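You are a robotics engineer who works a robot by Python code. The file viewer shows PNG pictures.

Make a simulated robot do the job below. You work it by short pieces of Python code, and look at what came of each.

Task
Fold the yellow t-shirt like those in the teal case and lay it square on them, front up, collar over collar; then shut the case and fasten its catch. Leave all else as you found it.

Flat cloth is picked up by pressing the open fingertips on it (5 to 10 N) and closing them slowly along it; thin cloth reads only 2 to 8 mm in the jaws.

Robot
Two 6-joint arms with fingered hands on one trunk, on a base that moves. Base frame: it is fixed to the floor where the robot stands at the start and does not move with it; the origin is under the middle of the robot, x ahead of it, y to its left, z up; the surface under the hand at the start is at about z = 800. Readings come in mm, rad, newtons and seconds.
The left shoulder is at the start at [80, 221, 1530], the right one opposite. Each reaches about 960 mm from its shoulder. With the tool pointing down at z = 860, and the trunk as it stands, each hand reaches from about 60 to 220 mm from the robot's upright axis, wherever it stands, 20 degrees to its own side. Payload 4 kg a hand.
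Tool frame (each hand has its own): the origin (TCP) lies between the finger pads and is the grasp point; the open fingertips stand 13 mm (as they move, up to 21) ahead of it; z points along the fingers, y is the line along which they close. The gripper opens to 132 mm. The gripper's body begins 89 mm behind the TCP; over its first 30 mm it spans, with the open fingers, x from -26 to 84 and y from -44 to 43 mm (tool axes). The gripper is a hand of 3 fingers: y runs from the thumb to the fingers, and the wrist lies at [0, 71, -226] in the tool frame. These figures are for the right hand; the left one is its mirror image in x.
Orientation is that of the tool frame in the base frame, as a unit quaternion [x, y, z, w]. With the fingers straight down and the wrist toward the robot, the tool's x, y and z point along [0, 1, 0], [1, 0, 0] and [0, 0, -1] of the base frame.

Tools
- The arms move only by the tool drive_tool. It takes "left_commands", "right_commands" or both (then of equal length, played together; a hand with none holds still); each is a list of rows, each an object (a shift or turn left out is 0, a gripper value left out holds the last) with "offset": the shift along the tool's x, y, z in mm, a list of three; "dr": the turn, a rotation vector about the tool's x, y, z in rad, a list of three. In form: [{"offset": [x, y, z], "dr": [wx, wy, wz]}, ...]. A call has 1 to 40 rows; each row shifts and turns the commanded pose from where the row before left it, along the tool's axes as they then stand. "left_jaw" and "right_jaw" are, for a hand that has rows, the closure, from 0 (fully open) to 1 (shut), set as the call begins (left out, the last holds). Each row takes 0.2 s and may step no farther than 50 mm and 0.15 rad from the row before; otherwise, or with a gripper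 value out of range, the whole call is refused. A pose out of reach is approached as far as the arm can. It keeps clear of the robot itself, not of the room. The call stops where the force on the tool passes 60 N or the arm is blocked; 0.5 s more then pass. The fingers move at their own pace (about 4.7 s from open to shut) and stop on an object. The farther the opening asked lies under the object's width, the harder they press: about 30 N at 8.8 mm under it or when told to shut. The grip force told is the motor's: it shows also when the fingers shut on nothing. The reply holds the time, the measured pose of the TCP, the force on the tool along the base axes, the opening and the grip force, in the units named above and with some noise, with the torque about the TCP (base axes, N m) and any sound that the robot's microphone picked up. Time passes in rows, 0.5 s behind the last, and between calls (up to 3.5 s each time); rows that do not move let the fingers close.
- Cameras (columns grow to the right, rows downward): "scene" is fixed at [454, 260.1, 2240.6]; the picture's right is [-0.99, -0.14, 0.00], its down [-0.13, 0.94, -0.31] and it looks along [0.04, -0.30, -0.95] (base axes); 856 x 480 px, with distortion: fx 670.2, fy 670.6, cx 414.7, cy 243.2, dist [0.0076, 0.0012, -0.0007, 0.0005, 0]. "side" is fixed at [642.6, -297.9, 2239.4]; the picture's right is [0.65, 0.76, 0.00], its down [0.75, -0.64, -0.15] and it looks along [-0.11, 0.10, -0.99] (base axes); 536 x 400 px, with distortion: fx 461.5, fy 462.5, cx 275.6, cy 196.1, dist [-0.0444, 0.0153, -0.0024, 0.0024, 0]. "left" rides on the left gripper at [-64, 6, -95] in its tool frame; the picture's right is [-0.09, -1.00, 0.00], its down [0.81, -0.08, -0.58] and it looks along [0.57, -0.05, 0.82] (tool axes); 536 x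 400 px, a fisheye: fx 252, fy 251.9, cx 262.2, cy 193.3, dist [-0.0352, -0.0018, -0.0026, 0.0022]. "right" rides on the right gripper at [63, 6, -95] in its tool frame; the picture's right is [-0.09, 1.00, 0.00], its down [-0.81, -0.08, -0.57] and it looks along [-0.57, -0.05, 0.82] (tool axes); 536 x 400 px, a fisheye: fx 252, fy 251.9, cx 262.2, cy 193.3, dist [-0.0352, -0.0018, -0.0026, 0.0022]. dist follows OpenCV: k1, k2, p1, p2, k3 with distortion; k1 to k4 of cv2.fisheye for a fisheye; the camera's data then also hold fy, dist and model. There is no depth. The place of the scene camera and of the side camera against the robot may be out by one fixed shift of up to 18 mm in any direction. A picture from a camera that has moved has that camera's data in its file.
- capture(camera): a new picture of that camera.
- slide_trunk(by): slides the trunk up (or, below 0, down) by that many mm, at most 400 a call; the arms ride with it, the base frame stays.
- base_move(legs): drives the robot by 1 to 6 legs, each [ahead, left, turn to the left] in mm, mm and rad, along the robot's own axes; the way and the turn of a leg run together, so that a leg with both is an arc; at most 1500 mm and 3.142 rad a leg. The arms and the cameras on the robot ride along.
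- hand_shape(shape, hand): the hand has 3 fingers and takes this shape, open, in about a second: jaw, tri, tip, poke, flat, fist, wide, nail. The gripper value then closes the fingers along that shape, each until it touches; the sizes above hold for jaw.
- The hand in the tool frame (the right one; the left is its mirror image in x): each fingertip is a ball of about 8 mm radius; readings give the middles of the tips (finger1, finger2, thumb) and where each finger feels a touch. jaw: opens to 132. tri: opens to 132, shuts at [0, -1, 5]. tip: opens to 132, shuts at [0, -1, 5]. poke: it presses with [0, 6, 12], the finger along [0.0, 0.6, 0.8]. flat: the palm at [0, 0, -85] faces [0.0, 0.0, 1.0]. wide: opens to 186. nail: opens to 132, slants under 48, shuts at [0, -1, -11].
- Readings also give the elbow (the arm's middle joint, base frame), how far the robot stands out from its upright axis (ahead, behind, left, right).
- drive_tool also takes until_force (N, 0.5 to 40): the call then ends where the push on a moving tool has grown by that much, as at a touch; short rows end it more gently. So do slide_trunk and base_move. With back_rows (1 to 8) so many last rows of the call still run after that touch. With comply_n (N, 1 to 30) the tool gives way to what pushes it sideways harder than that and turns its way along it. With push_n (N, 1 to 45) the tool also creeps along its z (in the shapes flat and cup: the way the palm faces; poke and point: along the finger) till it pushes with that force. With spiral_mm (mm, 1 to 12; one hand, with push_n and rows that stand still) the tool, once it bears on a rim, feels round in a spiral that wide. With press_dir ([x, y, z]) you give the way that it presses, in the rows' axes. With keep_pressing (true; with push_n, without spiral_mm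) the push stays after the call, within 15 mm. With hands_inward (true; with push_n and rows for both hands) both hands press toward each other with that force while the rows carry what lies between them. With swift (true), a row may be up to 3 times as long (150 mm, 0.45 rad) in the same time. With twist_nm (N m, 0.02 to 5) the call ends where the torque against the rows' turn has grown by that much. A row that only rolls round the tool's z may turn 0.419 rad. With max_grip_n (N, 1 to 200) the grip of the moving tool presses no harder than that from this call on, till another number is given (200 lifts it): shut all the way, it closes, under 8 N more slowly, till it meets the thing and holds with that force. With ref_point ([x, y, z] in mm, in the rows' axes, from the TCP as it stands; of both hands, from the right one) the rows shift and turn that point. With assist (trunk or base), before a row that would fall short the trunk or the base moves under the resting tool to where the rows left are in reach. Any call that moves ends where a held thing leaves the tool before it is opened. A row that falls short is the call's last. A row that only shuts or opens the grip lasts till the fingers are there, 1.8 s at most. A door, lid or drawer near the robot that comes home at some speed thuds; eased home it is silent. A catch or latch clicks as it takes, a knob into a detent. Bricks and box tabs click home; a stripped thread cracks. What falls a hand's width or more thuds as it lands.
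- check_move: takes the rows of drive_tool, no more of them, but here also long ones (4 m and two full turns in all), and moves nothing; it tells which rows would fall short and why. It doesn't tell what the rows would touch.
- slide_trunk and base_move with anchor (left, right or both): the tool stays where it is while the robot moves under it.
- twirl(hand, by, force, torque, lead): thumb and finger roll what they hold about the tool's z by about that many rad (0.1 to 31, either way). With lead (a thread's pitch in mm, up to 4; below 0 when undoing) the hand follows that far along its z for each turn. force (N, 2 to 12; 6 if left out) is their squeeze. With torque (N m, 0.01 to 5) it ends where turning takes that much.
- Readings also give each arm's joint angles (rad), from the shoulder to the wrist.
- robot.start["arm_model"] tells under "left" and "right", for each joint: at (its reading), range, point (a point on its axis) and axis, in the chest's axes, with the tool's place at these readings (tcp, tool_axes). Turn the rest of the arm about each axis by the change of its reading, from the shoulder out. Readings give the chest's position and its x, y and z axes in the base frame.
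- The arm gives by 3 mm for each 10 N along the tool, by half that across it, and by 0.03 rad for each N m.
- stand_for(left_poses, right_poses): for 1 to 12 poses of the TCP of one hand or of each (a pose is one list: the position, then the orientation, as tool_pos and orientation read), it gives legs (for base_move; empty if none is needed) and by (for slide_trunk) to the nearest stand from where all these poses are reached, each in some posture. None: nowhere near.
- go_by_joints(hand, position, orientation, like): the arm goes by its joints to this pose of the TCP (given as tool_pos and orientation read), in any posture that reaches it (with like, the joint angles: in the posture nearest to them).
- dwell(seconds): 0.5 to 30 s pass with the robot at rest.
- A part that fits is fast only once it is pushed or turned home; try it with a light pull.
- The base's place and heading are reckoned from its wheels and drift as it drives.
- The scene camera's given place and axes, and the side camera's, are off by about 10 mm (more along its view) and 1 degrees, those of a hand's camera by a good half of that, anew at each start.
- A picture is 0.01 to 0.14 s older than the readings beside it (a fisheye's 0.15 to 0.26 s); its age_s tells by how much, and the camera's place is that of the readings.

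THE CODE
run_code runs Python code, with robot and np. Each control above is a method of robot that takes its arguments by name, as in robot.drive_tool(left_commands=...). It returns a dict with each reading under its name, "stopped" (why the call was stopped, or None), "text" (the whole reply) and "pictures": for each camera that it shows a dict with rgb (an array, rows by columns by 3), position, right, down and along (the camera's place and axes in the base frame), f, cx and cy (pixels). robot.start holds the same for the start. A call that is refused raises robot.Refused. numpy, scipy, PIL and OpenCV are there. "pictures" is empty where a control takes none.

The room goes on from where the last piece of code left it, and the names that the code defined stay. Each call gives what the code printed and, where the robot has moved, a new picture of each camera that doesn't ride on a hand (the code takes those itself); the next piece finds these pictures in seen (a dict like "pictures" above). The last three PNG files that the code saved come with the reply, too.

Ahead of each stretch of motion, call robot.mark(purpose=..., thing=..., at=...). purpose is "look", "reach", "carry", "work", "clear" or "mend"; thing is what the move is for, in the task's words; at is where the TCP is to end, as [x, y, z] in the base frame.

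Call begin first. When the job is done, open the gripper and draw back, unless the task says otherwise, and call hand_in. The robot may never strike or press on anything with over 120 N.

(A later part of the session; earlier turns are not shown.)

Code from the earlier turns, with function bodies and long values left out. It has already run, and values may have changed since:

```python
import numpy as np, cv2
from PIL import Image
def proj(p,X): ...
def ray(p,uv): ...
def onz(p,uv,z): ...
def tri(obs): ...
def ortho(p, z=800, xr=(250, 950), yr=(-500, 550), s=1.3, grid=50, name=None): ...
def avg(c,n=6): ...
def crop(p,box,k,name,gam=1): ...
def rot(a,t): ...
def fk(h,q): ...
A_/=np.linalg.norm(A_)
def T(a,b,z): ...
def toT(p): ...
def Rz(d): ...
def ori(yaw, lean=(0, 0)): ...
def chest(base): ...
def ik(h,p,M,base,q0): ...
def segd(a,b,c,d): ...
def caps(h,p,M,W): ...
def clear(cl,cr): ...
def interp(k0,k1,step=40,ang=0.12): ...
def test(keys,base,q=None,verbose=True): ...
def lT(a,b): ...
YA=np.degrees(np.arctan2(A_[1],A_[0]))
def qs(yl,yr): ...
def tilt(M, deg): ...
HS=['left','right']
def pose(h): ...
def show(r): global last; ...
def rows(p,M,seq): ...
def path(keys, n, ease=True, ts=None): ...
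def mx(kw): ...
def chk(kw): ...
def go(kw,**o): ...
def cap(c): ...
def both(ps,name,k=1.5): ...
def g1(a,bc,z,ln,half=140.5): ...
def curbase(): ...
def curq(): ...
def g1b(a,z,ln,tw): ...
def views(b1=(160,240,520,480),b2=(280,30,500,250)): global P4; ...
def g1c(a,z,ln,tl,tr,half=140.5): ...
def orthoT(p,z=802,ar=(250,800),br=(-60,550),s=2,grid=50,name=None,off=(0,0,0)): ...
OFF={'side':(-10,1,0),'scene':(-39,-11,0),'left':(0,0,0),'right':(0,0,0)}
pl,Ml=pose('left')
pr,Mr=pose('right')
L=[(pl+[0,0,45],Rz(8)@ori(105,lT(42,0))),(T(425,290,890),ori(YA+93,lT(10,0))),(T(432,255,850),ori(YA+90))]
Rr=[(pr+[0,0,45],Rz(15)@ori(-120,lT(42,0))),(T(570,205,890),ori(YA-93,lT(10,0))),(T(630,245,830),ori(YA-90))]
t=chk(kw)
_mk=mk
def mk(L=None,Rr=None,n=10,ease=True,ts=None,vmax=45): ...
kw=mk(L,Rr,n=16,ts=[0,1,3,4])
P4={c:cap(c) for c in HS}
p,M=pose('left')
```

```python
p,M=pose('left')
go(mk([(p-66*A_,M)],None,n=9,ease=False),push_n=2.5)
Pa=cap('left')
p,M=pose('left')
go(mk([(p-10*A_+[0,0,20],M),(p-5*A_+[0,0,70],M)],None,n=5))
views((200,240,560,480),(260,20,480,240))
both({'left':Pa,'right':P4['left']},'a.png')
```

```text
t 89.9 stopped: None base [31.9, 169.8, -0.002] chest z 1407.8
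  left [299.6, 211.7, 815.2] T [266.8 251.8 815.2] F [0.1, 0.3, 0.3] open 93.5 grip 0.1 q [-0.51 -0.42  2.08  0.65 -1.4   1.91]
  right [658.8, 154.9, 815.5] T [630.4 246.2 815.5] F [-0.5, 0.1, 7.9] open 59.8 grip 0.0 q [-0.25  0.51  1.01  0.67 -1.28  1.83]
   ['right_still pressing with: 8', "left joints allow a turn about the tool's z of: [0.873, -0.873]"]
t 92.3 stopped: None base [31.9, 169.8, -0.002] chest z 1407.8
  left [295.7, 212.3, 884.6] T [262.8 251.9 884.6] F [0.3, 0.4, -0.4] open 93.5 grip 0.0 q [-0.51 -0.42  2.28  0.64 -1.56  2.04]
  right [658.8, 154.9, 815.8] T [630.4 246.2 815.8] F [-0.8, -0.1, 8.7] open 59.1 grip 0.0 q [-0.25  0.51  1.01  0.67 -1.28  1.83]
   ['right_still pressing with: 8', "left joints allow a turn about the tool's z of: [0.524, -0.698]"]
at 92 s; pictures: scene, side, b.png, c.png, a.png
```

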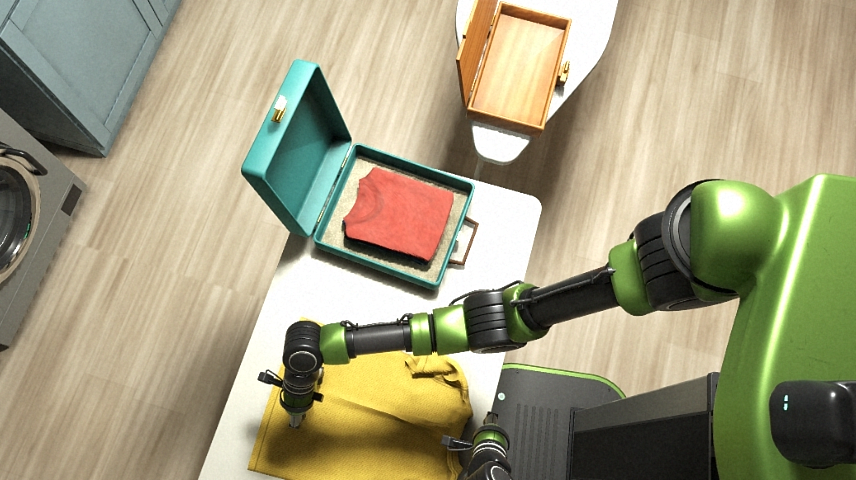

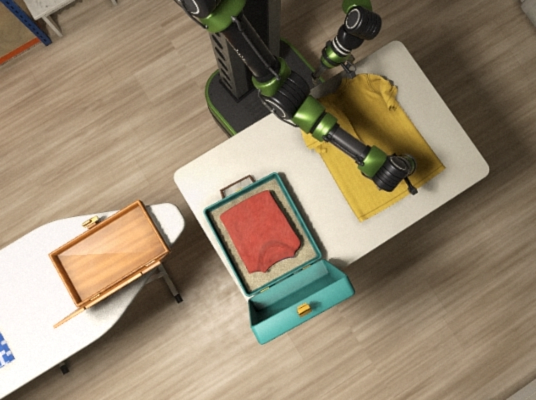

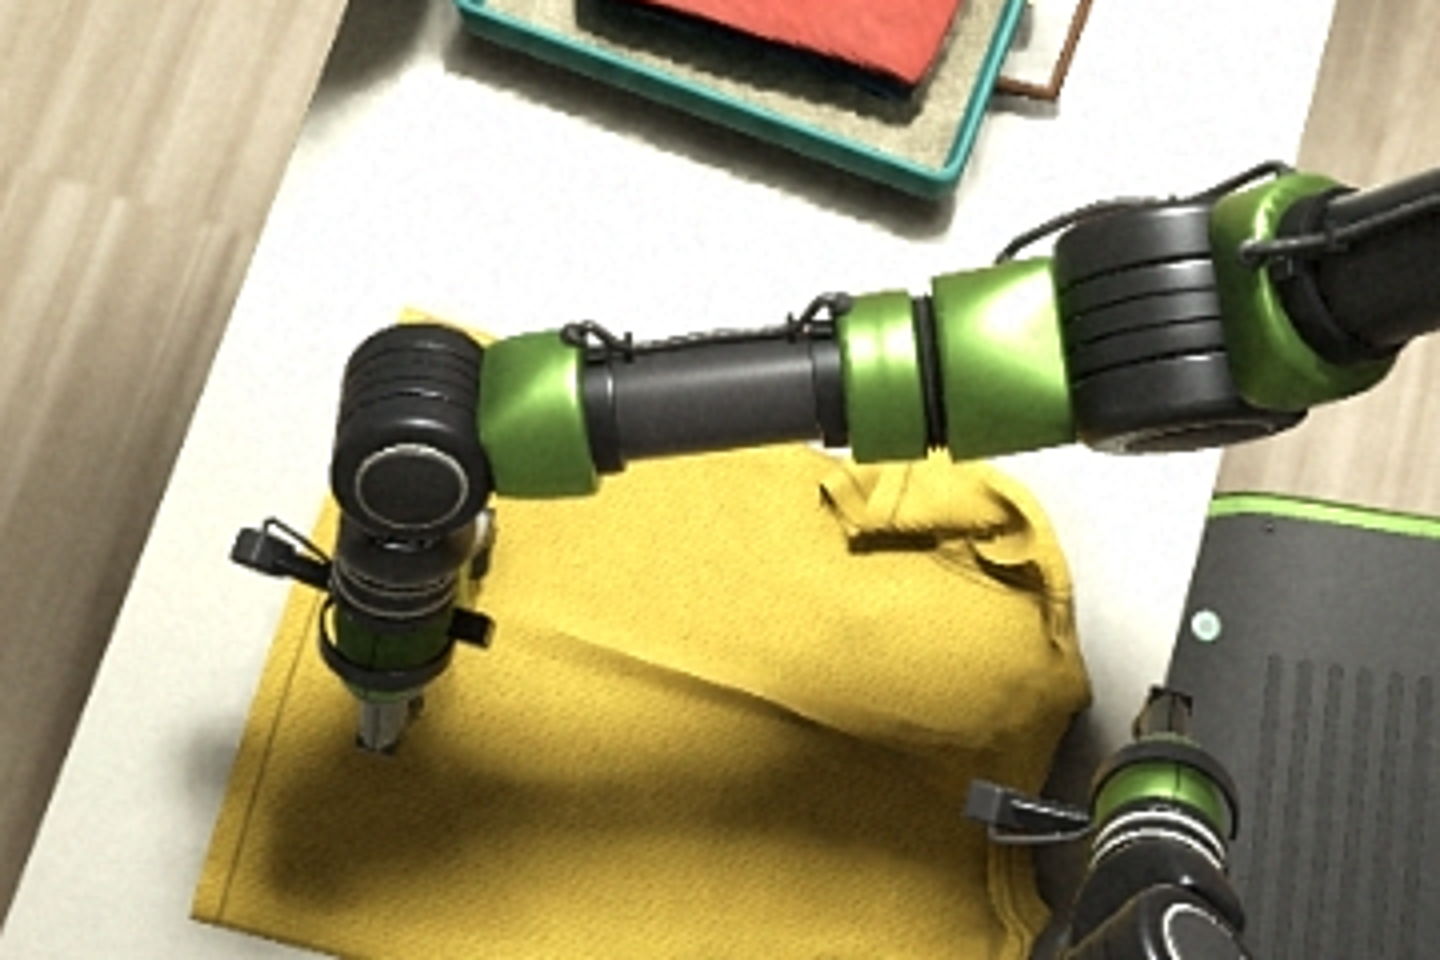

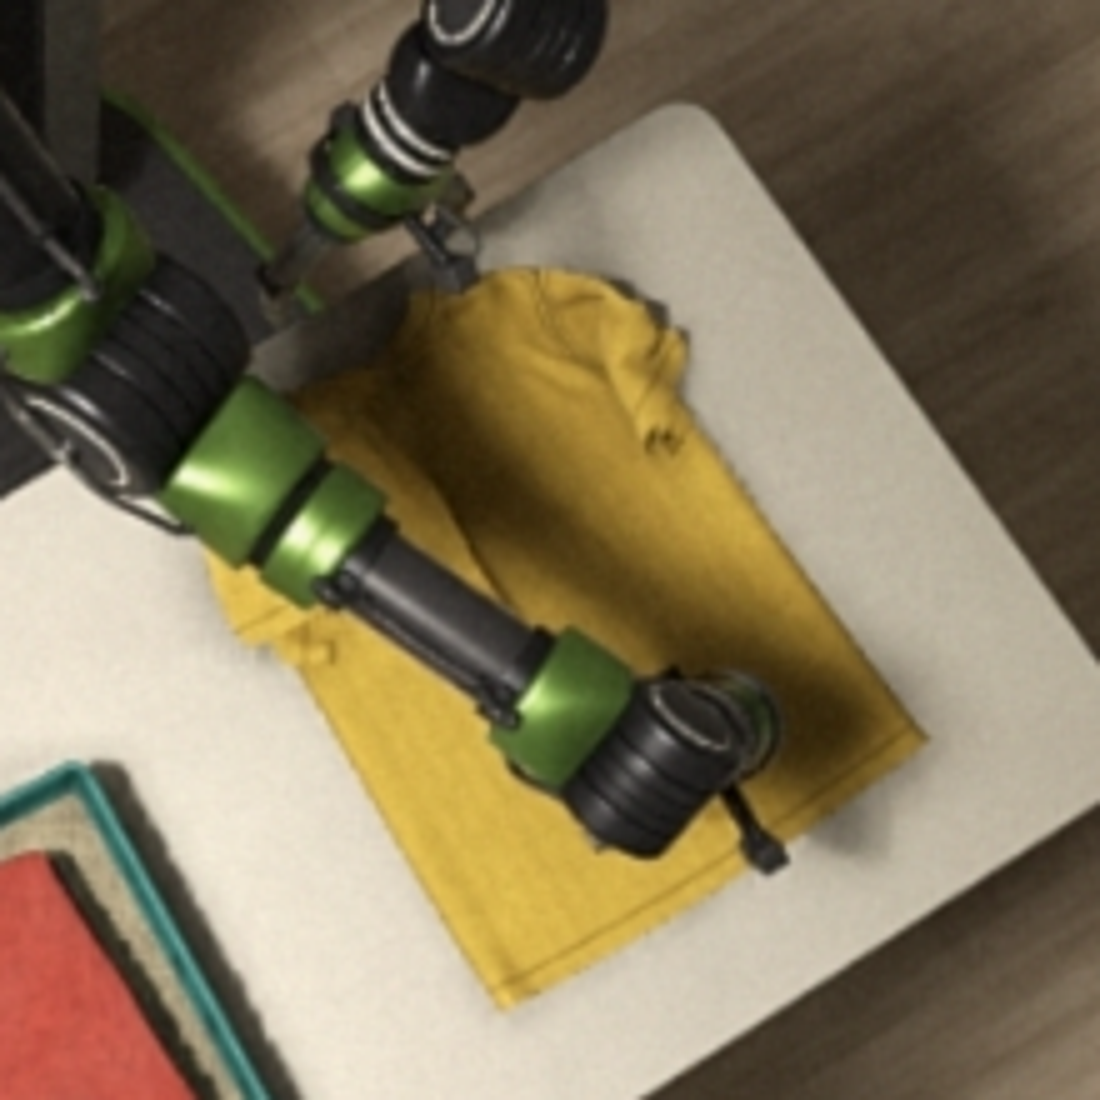

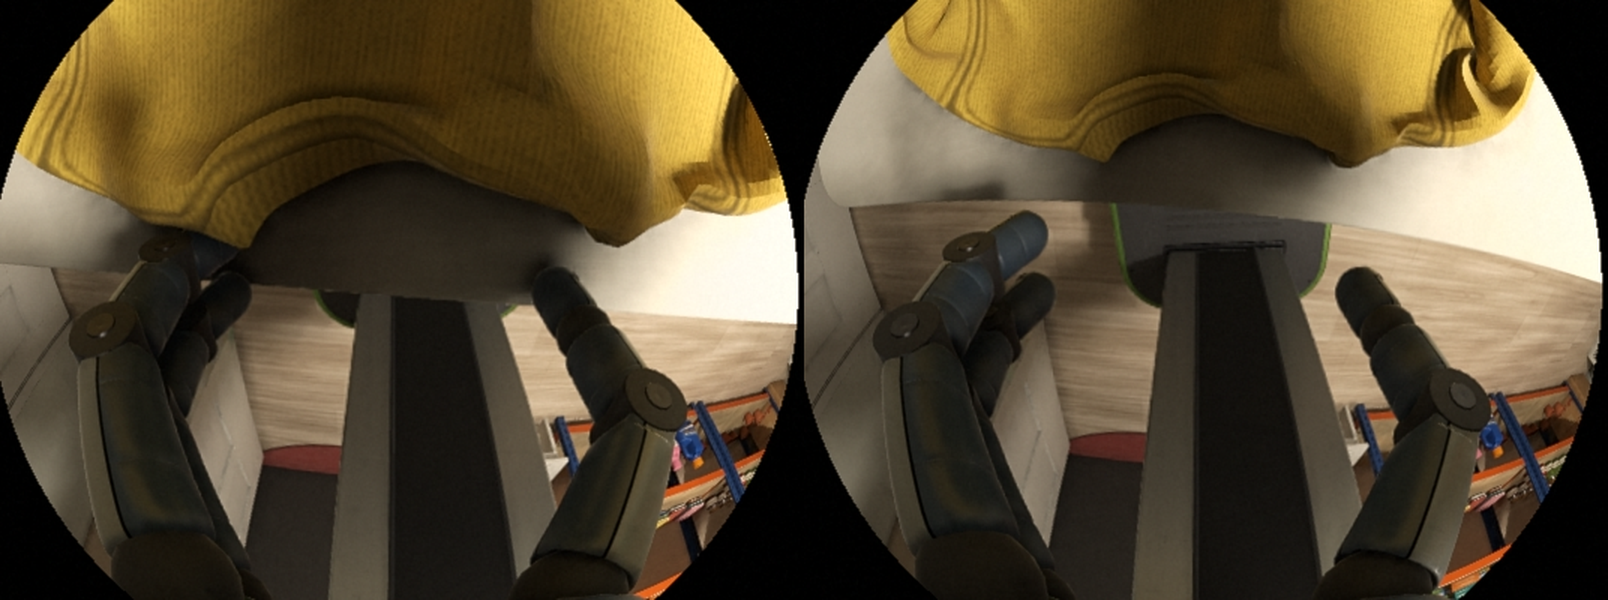

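```python
P5={c:avg(c,4) for c in OFF}
def gam(im,g): return (255*(im/255.)**g).astype(np.uint8)
Image.fromarray(gam(orthoT(P5['left'],804,(250,440),(60,440),4),0.6)).save('a.png')
Image.fromarray(gam(orthoT(P5['scene'],804,(250,560),(60,440),4,off=OFF['scene']),0.8)).save('b.png')
Image.fromarray(gam(orthoT(Pa,804,(250,440),(60,440),4),0.6)).save('c.png')
```

```text
at 92 s; pictures: a.png, b.png, c.png
```

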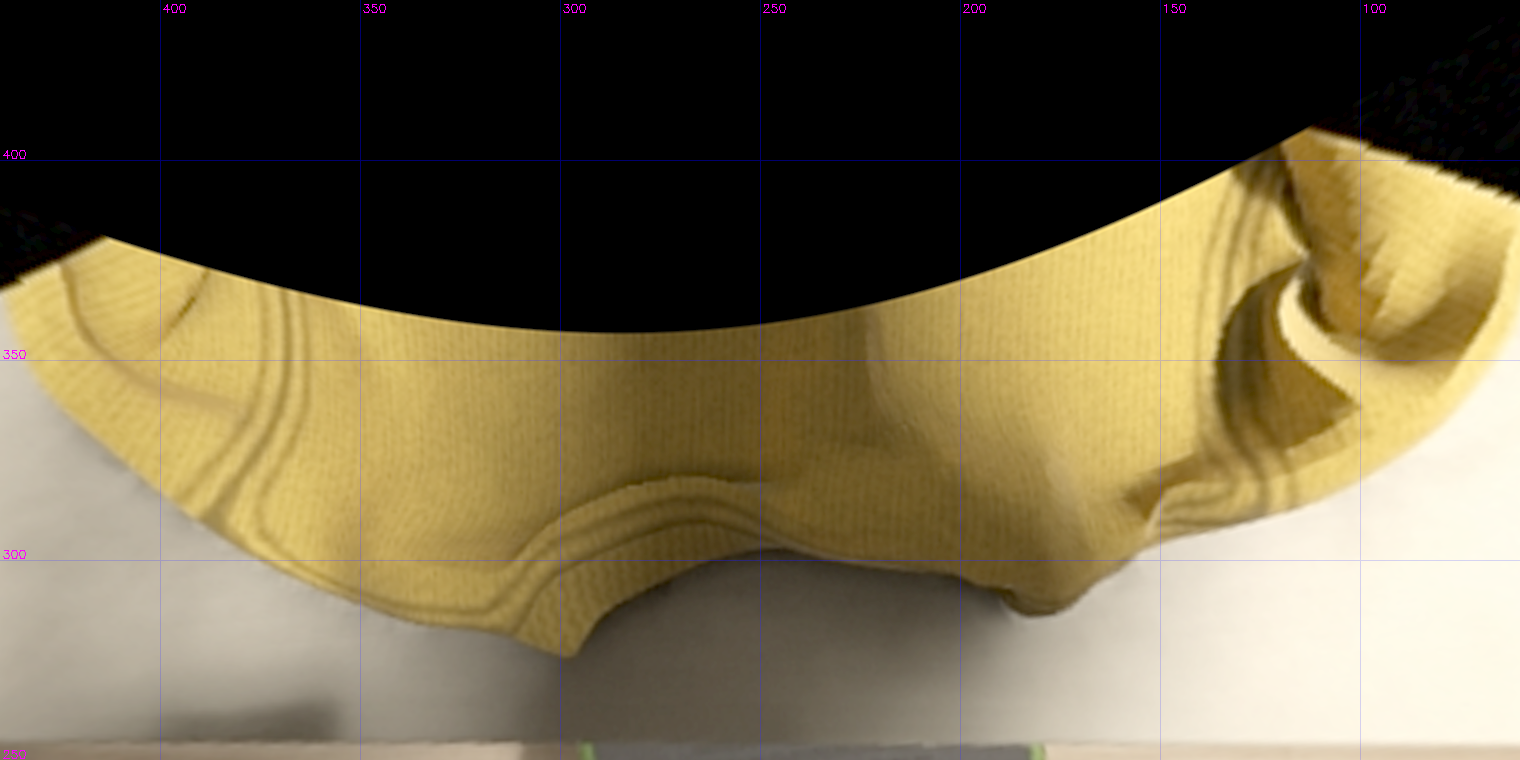

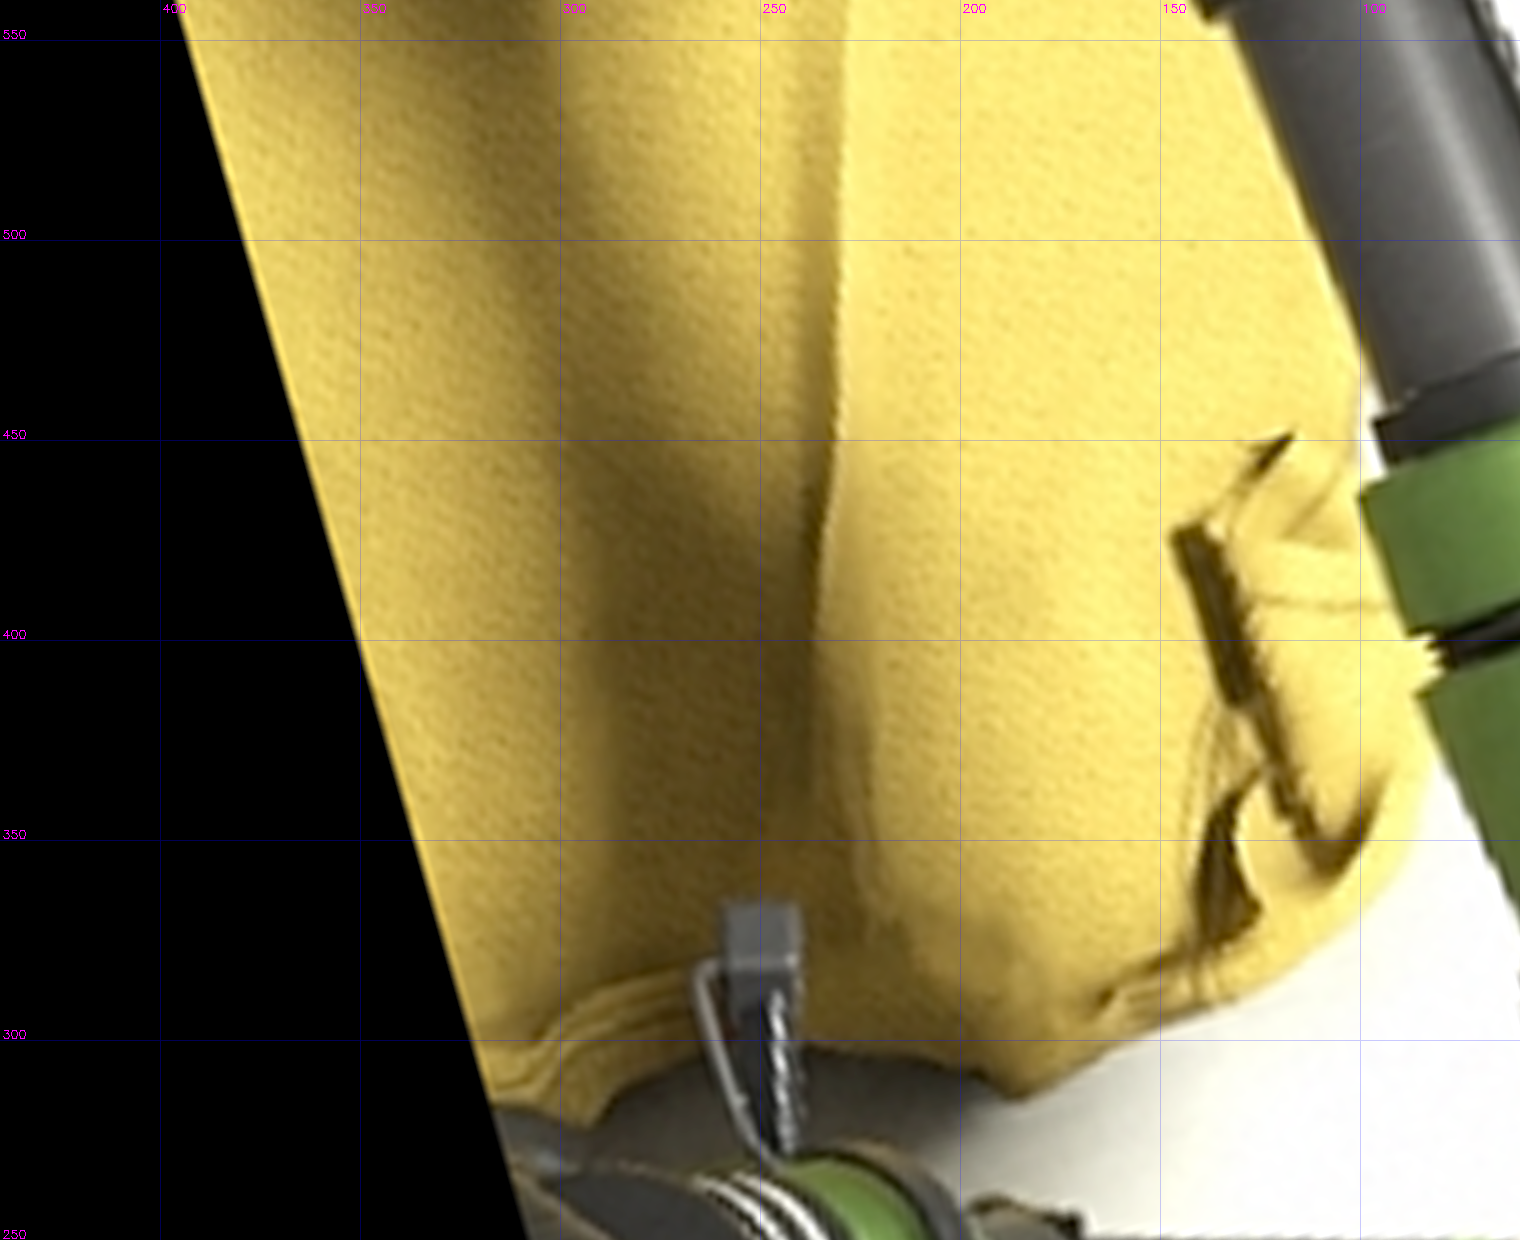

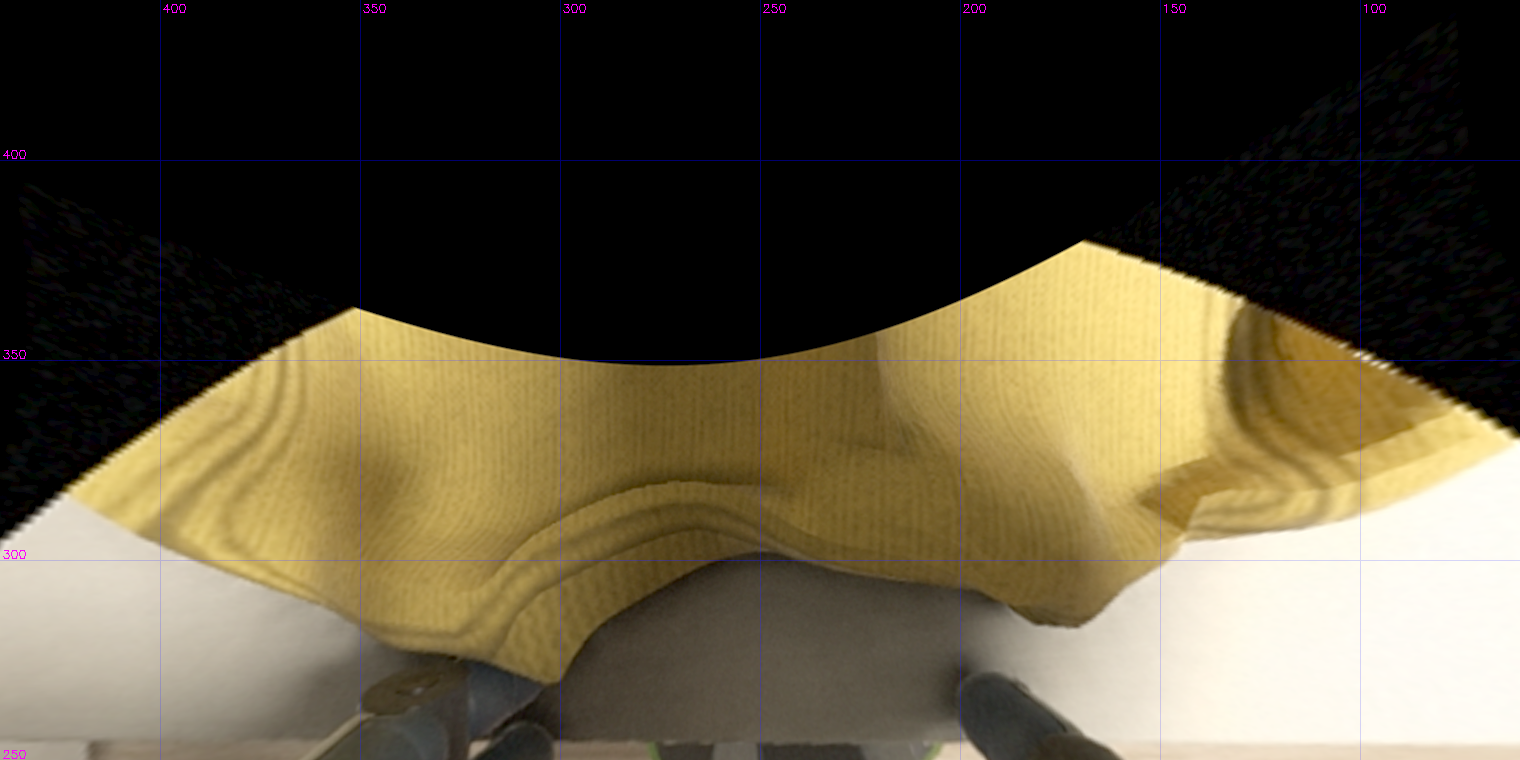

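```python
robot.mark(purpose='mend',thing='yellow t-shirt',at=list(T(440,388,865)))
pl,Ml=pose('left');pr,Mr=pose('right')
L=[(T(300,285,892),Ml),(T(440,388,868),ori(YA+90))]
Rr=[(pr+[0,0,45]-15*A_,Mr),(T(432,125,868),ori(YA-90))]
kw=mk(L,Rr,n=12,ts=[0,1,4]);t=chk(kw)
if 'every row' in t:
    go(kw,left_jaw=0.65,right_jaw=0.65)
    P6={c:avg(c,3) for c in OFF}
    crop(P6['left'],(130,60,400,280),5,'a.png',0.8);crop(P6['right'],(130,60,400,280),5,'b.png',0.8)
    orthoT(P6['scene'],806,(250,750),(30,470),2.6,off=OFF['scene'],name='c.png')
```

```text
[(np.float64(28.1), np.float64(0.001)), (np.float64(37.0), np.float64(0.001))] every row is in reach
left fingertips at the last pose, as now bent (base frame): [[509.0, 375.0, 862.0], [485.0, 378.0, 862.0], [482.0, 267.0, 864.0]]
right fingertips at the last pose, as now bent (base frame): [[451.0, 24.0, 859.0], [427.0, 27.0, 859.0], [450.0, 101.0, 860.0]]
t 95.2 stopped: None base [31.9, 169.8, -0.002] chest z 1407.8
  left [489.8, 322.2, 867.4] T [439.5 388.  867.4] F [-0.4, 0.6, 0.1] open 45.5 grip 0.1 q [ 0.01  0.03  1.82  0.74 -1.88  1.65]
  right [444.1, 63.0, 864.4] T [430.8 125.  864.4] F [0.5, 0.8, 0.7] open 46.9 grip 0.1 q [-0.13 -0.13  1.99  0.67 -1.62  1.96]
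   ["left joints allow a turn about the tool's z of: [0.175, -1.396]", "right joints allow a turn about the tool's z of: [0.873, -0.524]"]
at 95 s; pictures: scene, side, a.png, b.png, c.png
```

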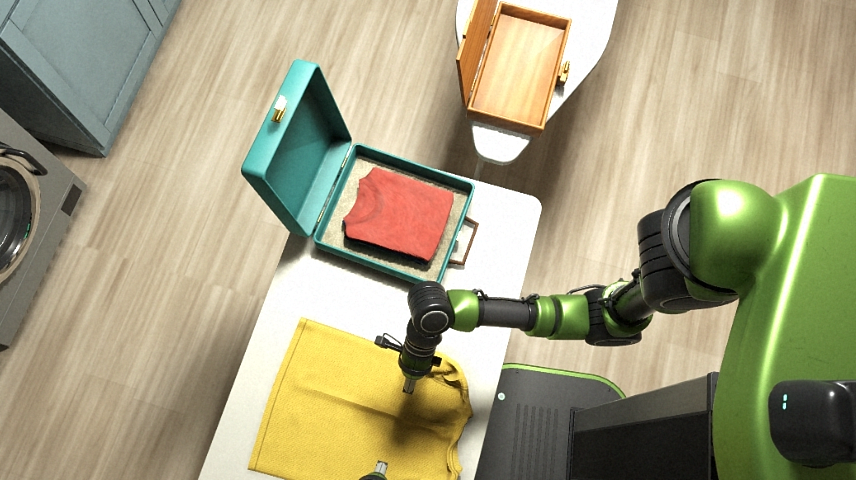

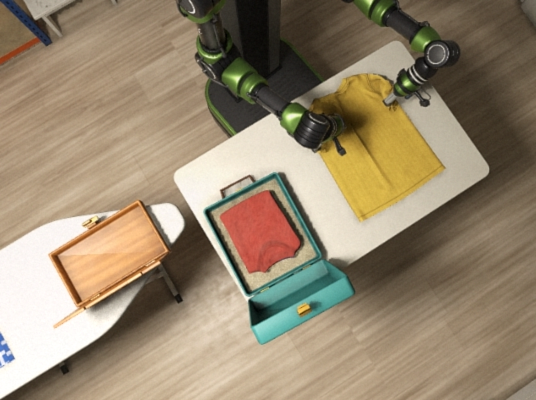

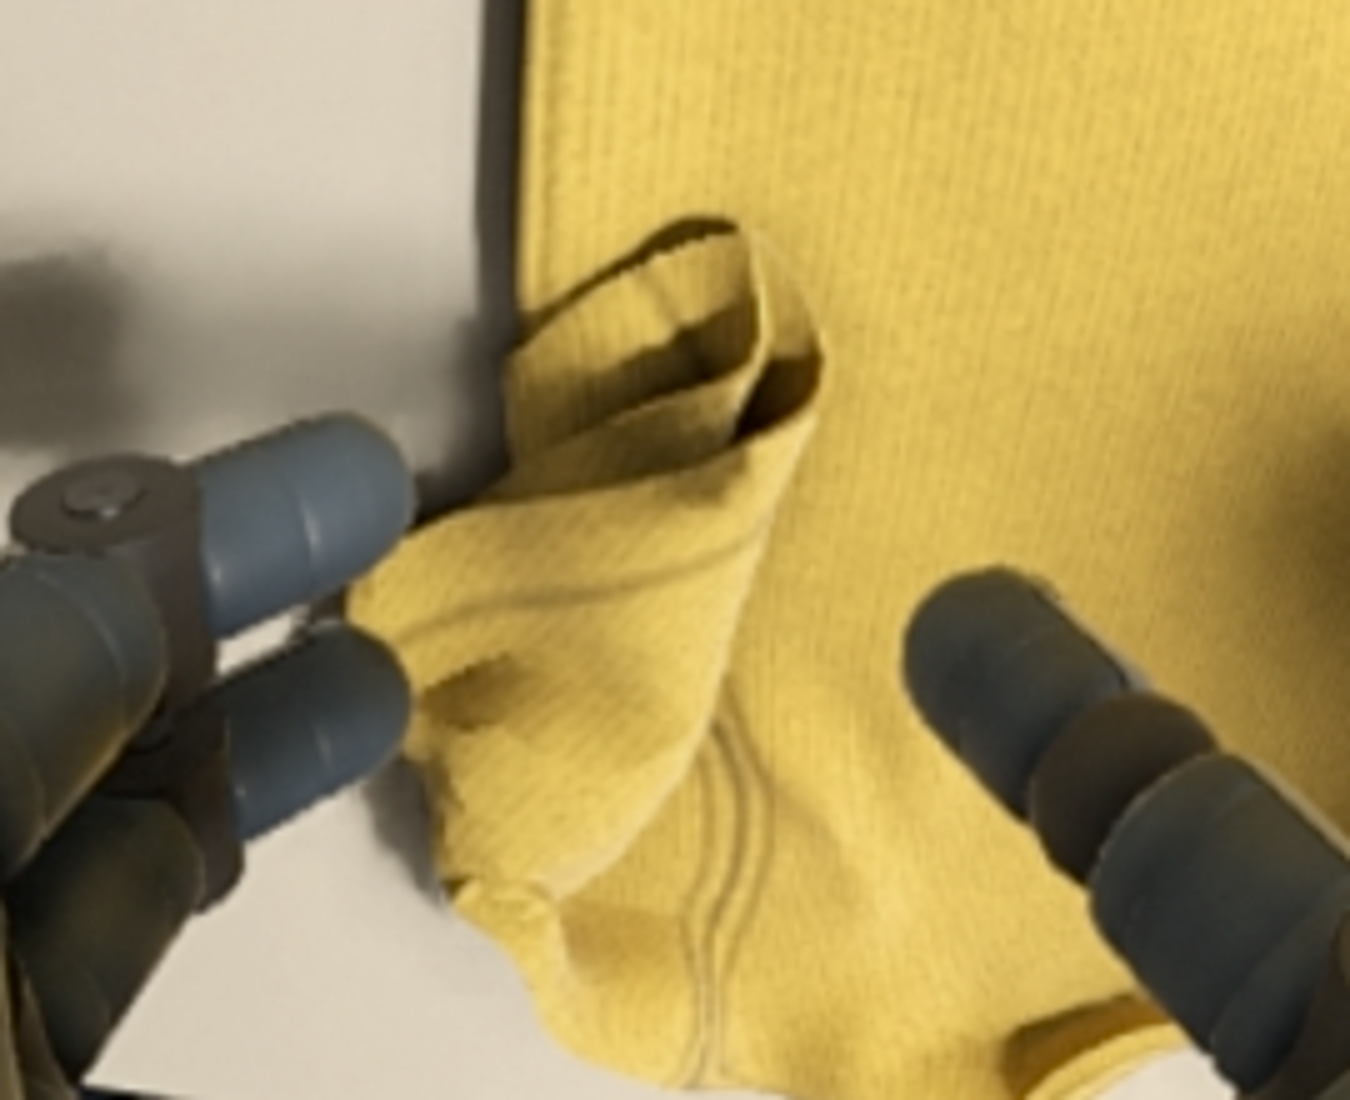

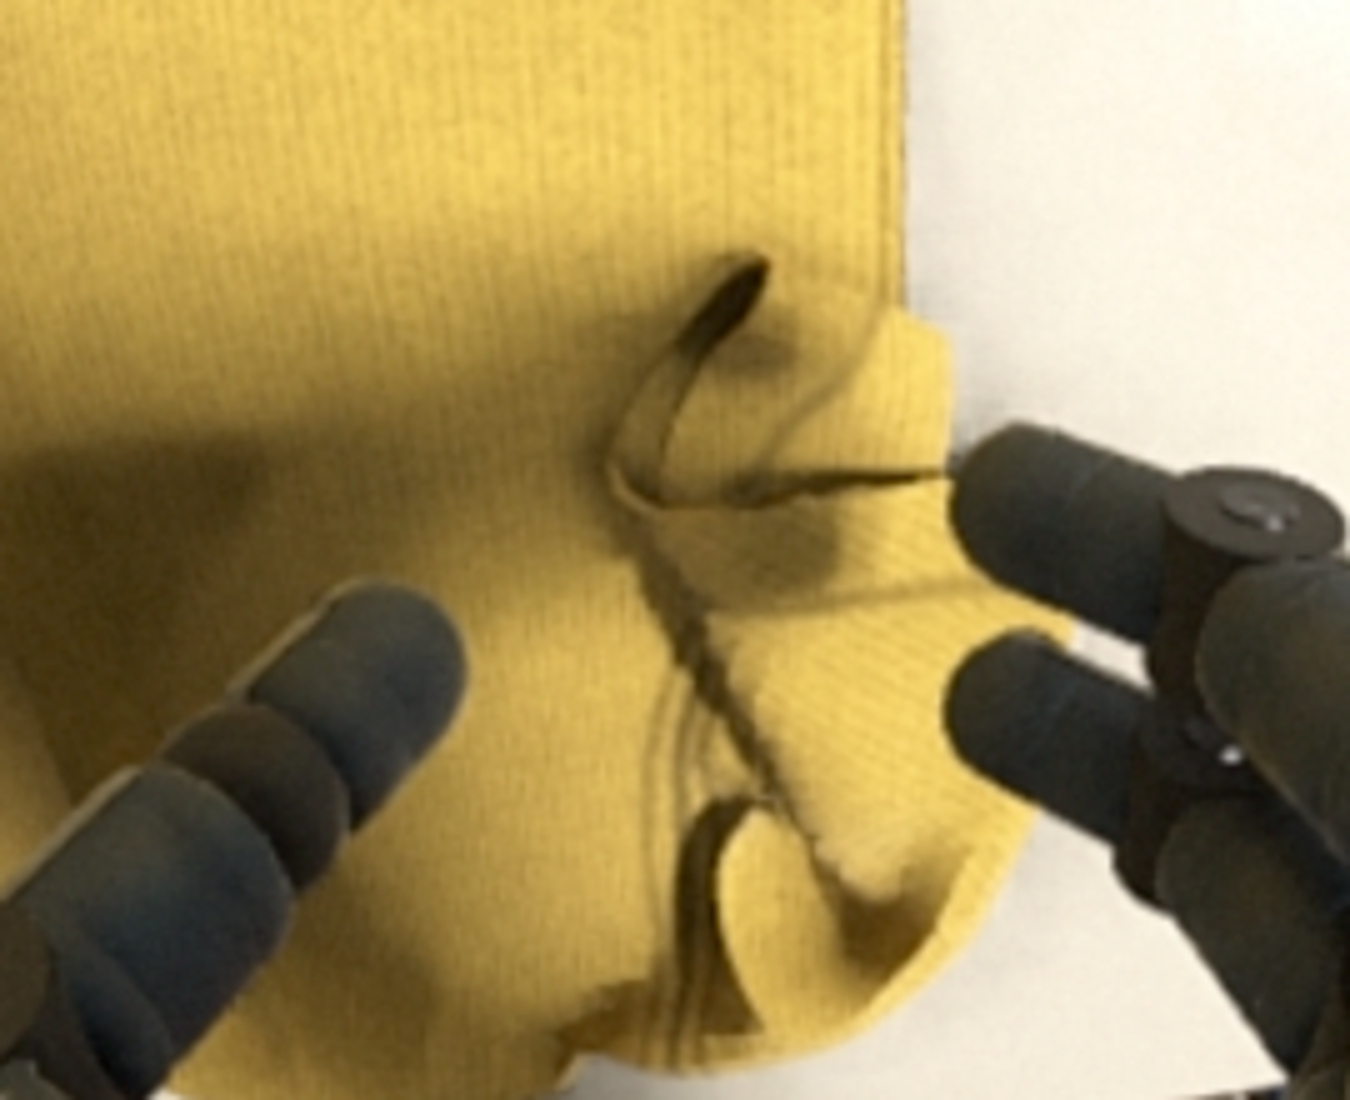

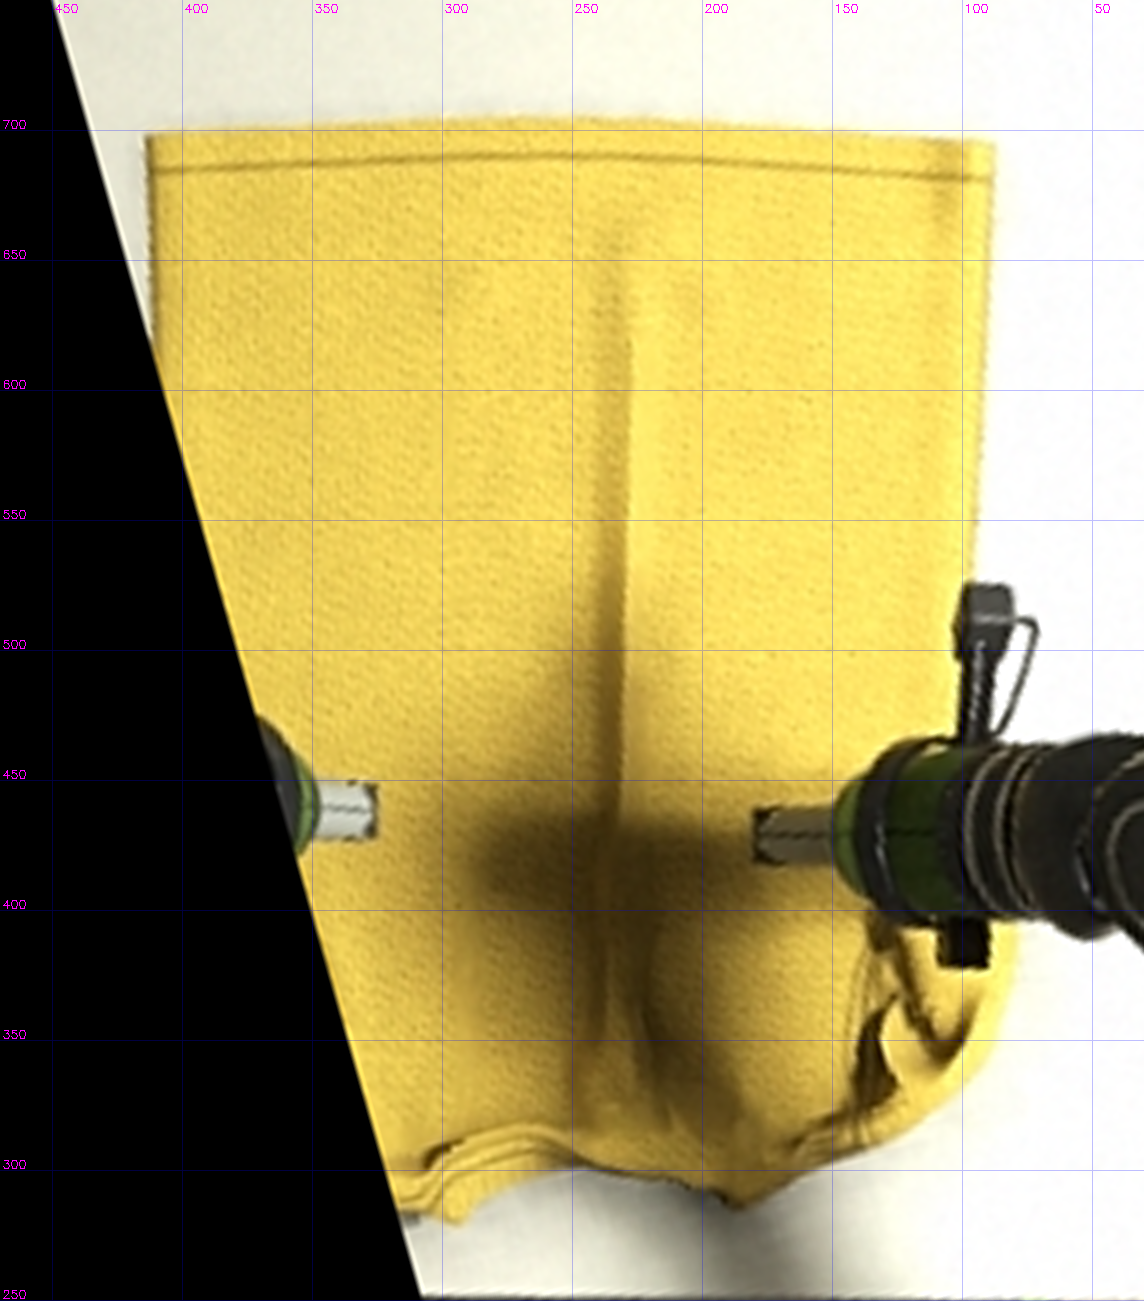

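```python
def shifted(p,c):
    q=dict(p);q['position']=np.array(p['position'])+np.array(OFF[c]);return q
for z in (805,812,820,828):
    print(z,toT(onz(P6['left'],(200,182),z)),toT(onz(shifted(P5['side'],'side'),(397,88),z)),'|',toT(onz(P6['right'],(345,186),z)))
Image.fromarray(np.hstack([orthoT(P6['left'],815,(320,480),(340,470),5,25),orthoT(P6['right'],815,(320,480),(40,170),5,25)])).save('a.png')
Image.fromarray(np.hstack([orthoT(P5['side'],815,(320,480),(340,470),5,25,off=OFF['side']),orthoT(P5['side'],815,(320,480),(40,170),5,25,off=OFF['side'])])).save('b.png')
Image.fromarray(np.hstack([orthoT(P6['side'],815,(320,480),(340,470),5,25,off=OFF['side']),orthoT(P5['scene'],815,(320,480),(40,170),5,25,off=OFF['scene'])])).save('c.png')
```

```text
805 [399.4 430.5 805. ] [398.9 436.1 805. ] | [387.   65.5 805. ]
812 [404.1 428.9 812. ] [400.2 432.9 812. ] | [391.9  67.9 812. ]
820 [409.4 427.  820. ] [401.7 429.4 820. ] | [397.5  70.6 820. ]
828 [414.7 425.1 828. ] [403.2 425.8 828. ] | [403.1  73.4 828. ]
at 95 s; pictures: a.png, b.png, c.png
```

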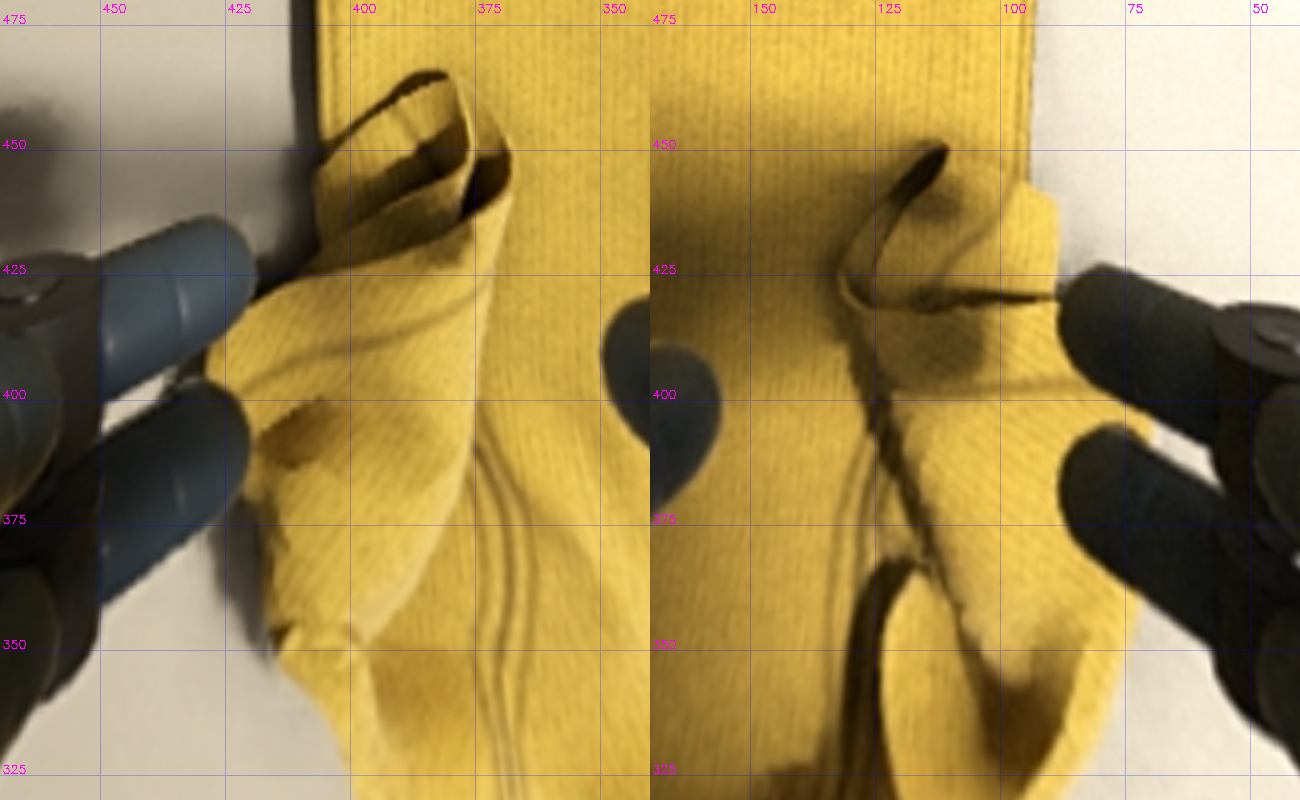

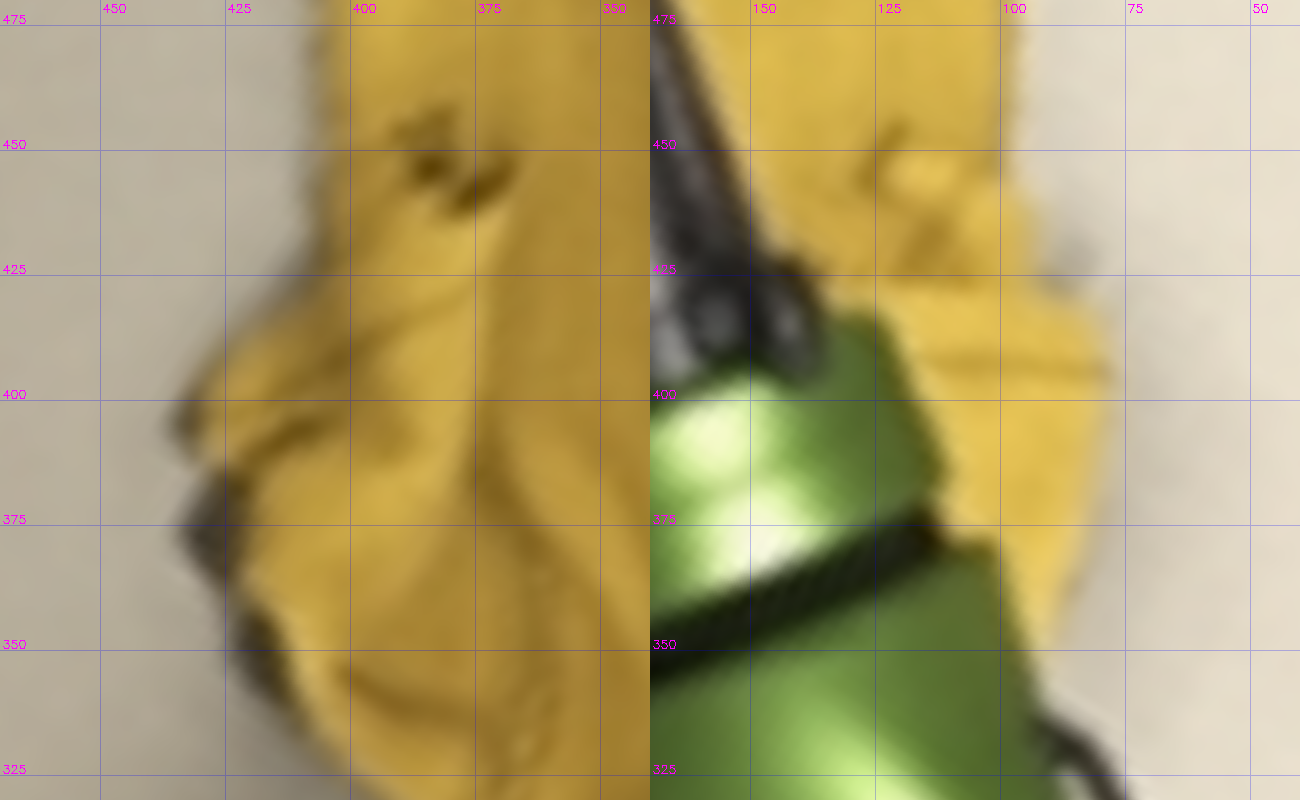

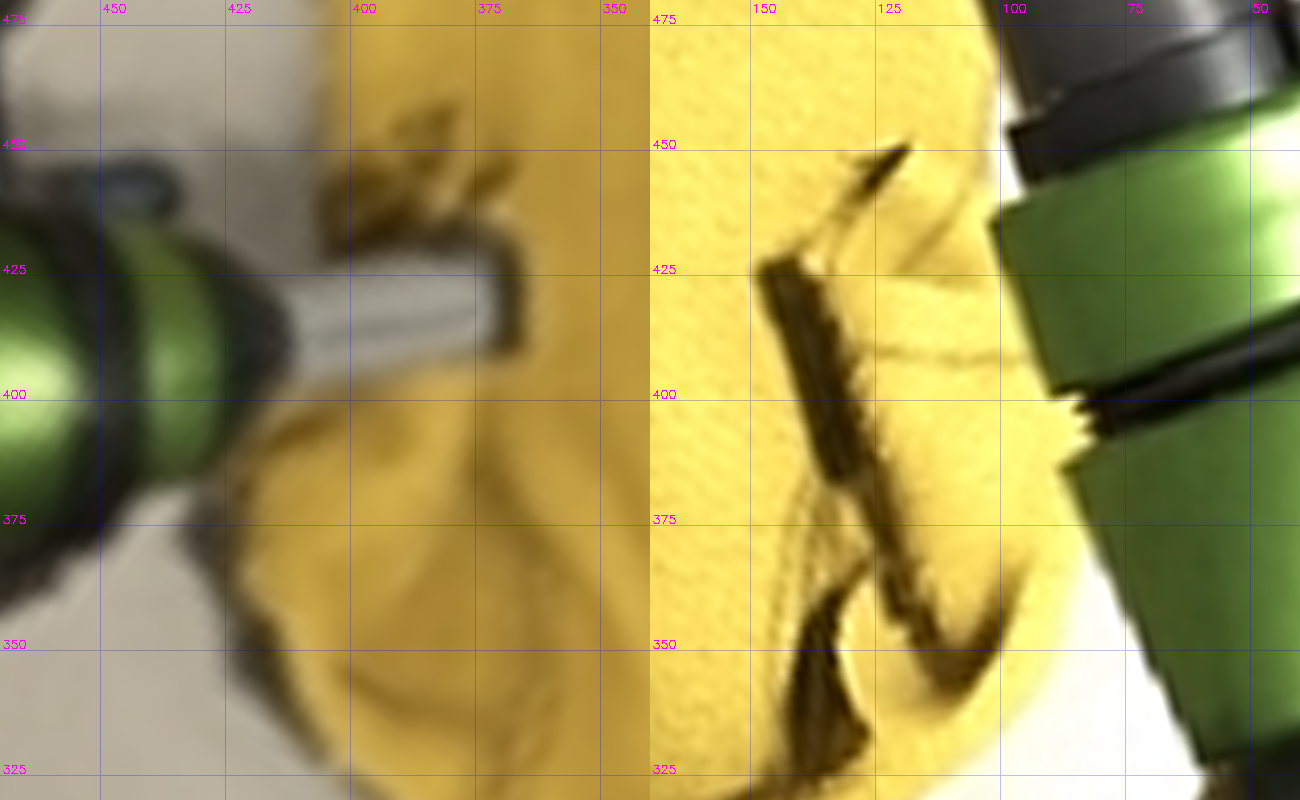

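```python
def rx(M,a): return M@rot([1,0,0],a)
ML=rx(ori(YA+90),-0.08);MR=rx(ori(YA-90),-0.08)
go(mk([(T(405,440,850),ML),(T(397,447,822),ML)],[(T(405,62,850),MR),(T(399,55,822),MR)],n=7))
st=[{'offset':[0,0,0]}]*4
go({'left_commands':st,'right_commands':st},push_n=4)
P4={c:cap(c) for c in HS};both(P4,'a.png')
```

```text
t 97.1 stopped: None base [31.9, 169.8, -0.002] chest z 1407.8
  left [456.3, 386.4, 821.9] T [397.3 446.9 821.9] F [0.0, 0.6, 0.0] open 45.5 grip 0.0 q [ 0.14 -0.07  1.82  0.62 -1.87  1.45]
  right [403.2, -2.1, 821.9] T [399.5  54.8 821.9] F [-0.3, 0.2, 0.5] open 46.9 grip 0.0 q [ 0.01 -0.25  1.99  0.61 -1.63  1.77]
   ["left joints allow a turn about the tool's z of: [0.175, -1.571]", "right joints allow a turn about the tool's z of: [1.047, -0.524]"]
t 98.6 stopped: None base [31.9, 169.8, -0.002] chest z 1407.8
  left [456.2, 386.1, 818.6] T [397.2 446.6 818.6] F [0.5, 0.5, 3.8] open 45.4 grip 0.0 q [ 0.14 -0.07  1.8   0.63 -1.86  1.44]
  right [403.0, -2.1, 818.1] T [399.3  54.7 818.1] F [0.5, 0.2, 2.6] open 47.1 grip 0.0 q [ 0.01 -0.26  1.98  0.61 -1.62  1.76]
   ['left_mean force: [0.42, 0.46, 2.03]', 'right_mean force: [-0.13, 0.27, 1.24]', "left joints allow a turn about the tool's z of: [0.175, -1.571]", "right joints allow a turn about the tool's z of: [1.047, -0.524]"]
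at 99 s; pictures: scene, side, a.png
```

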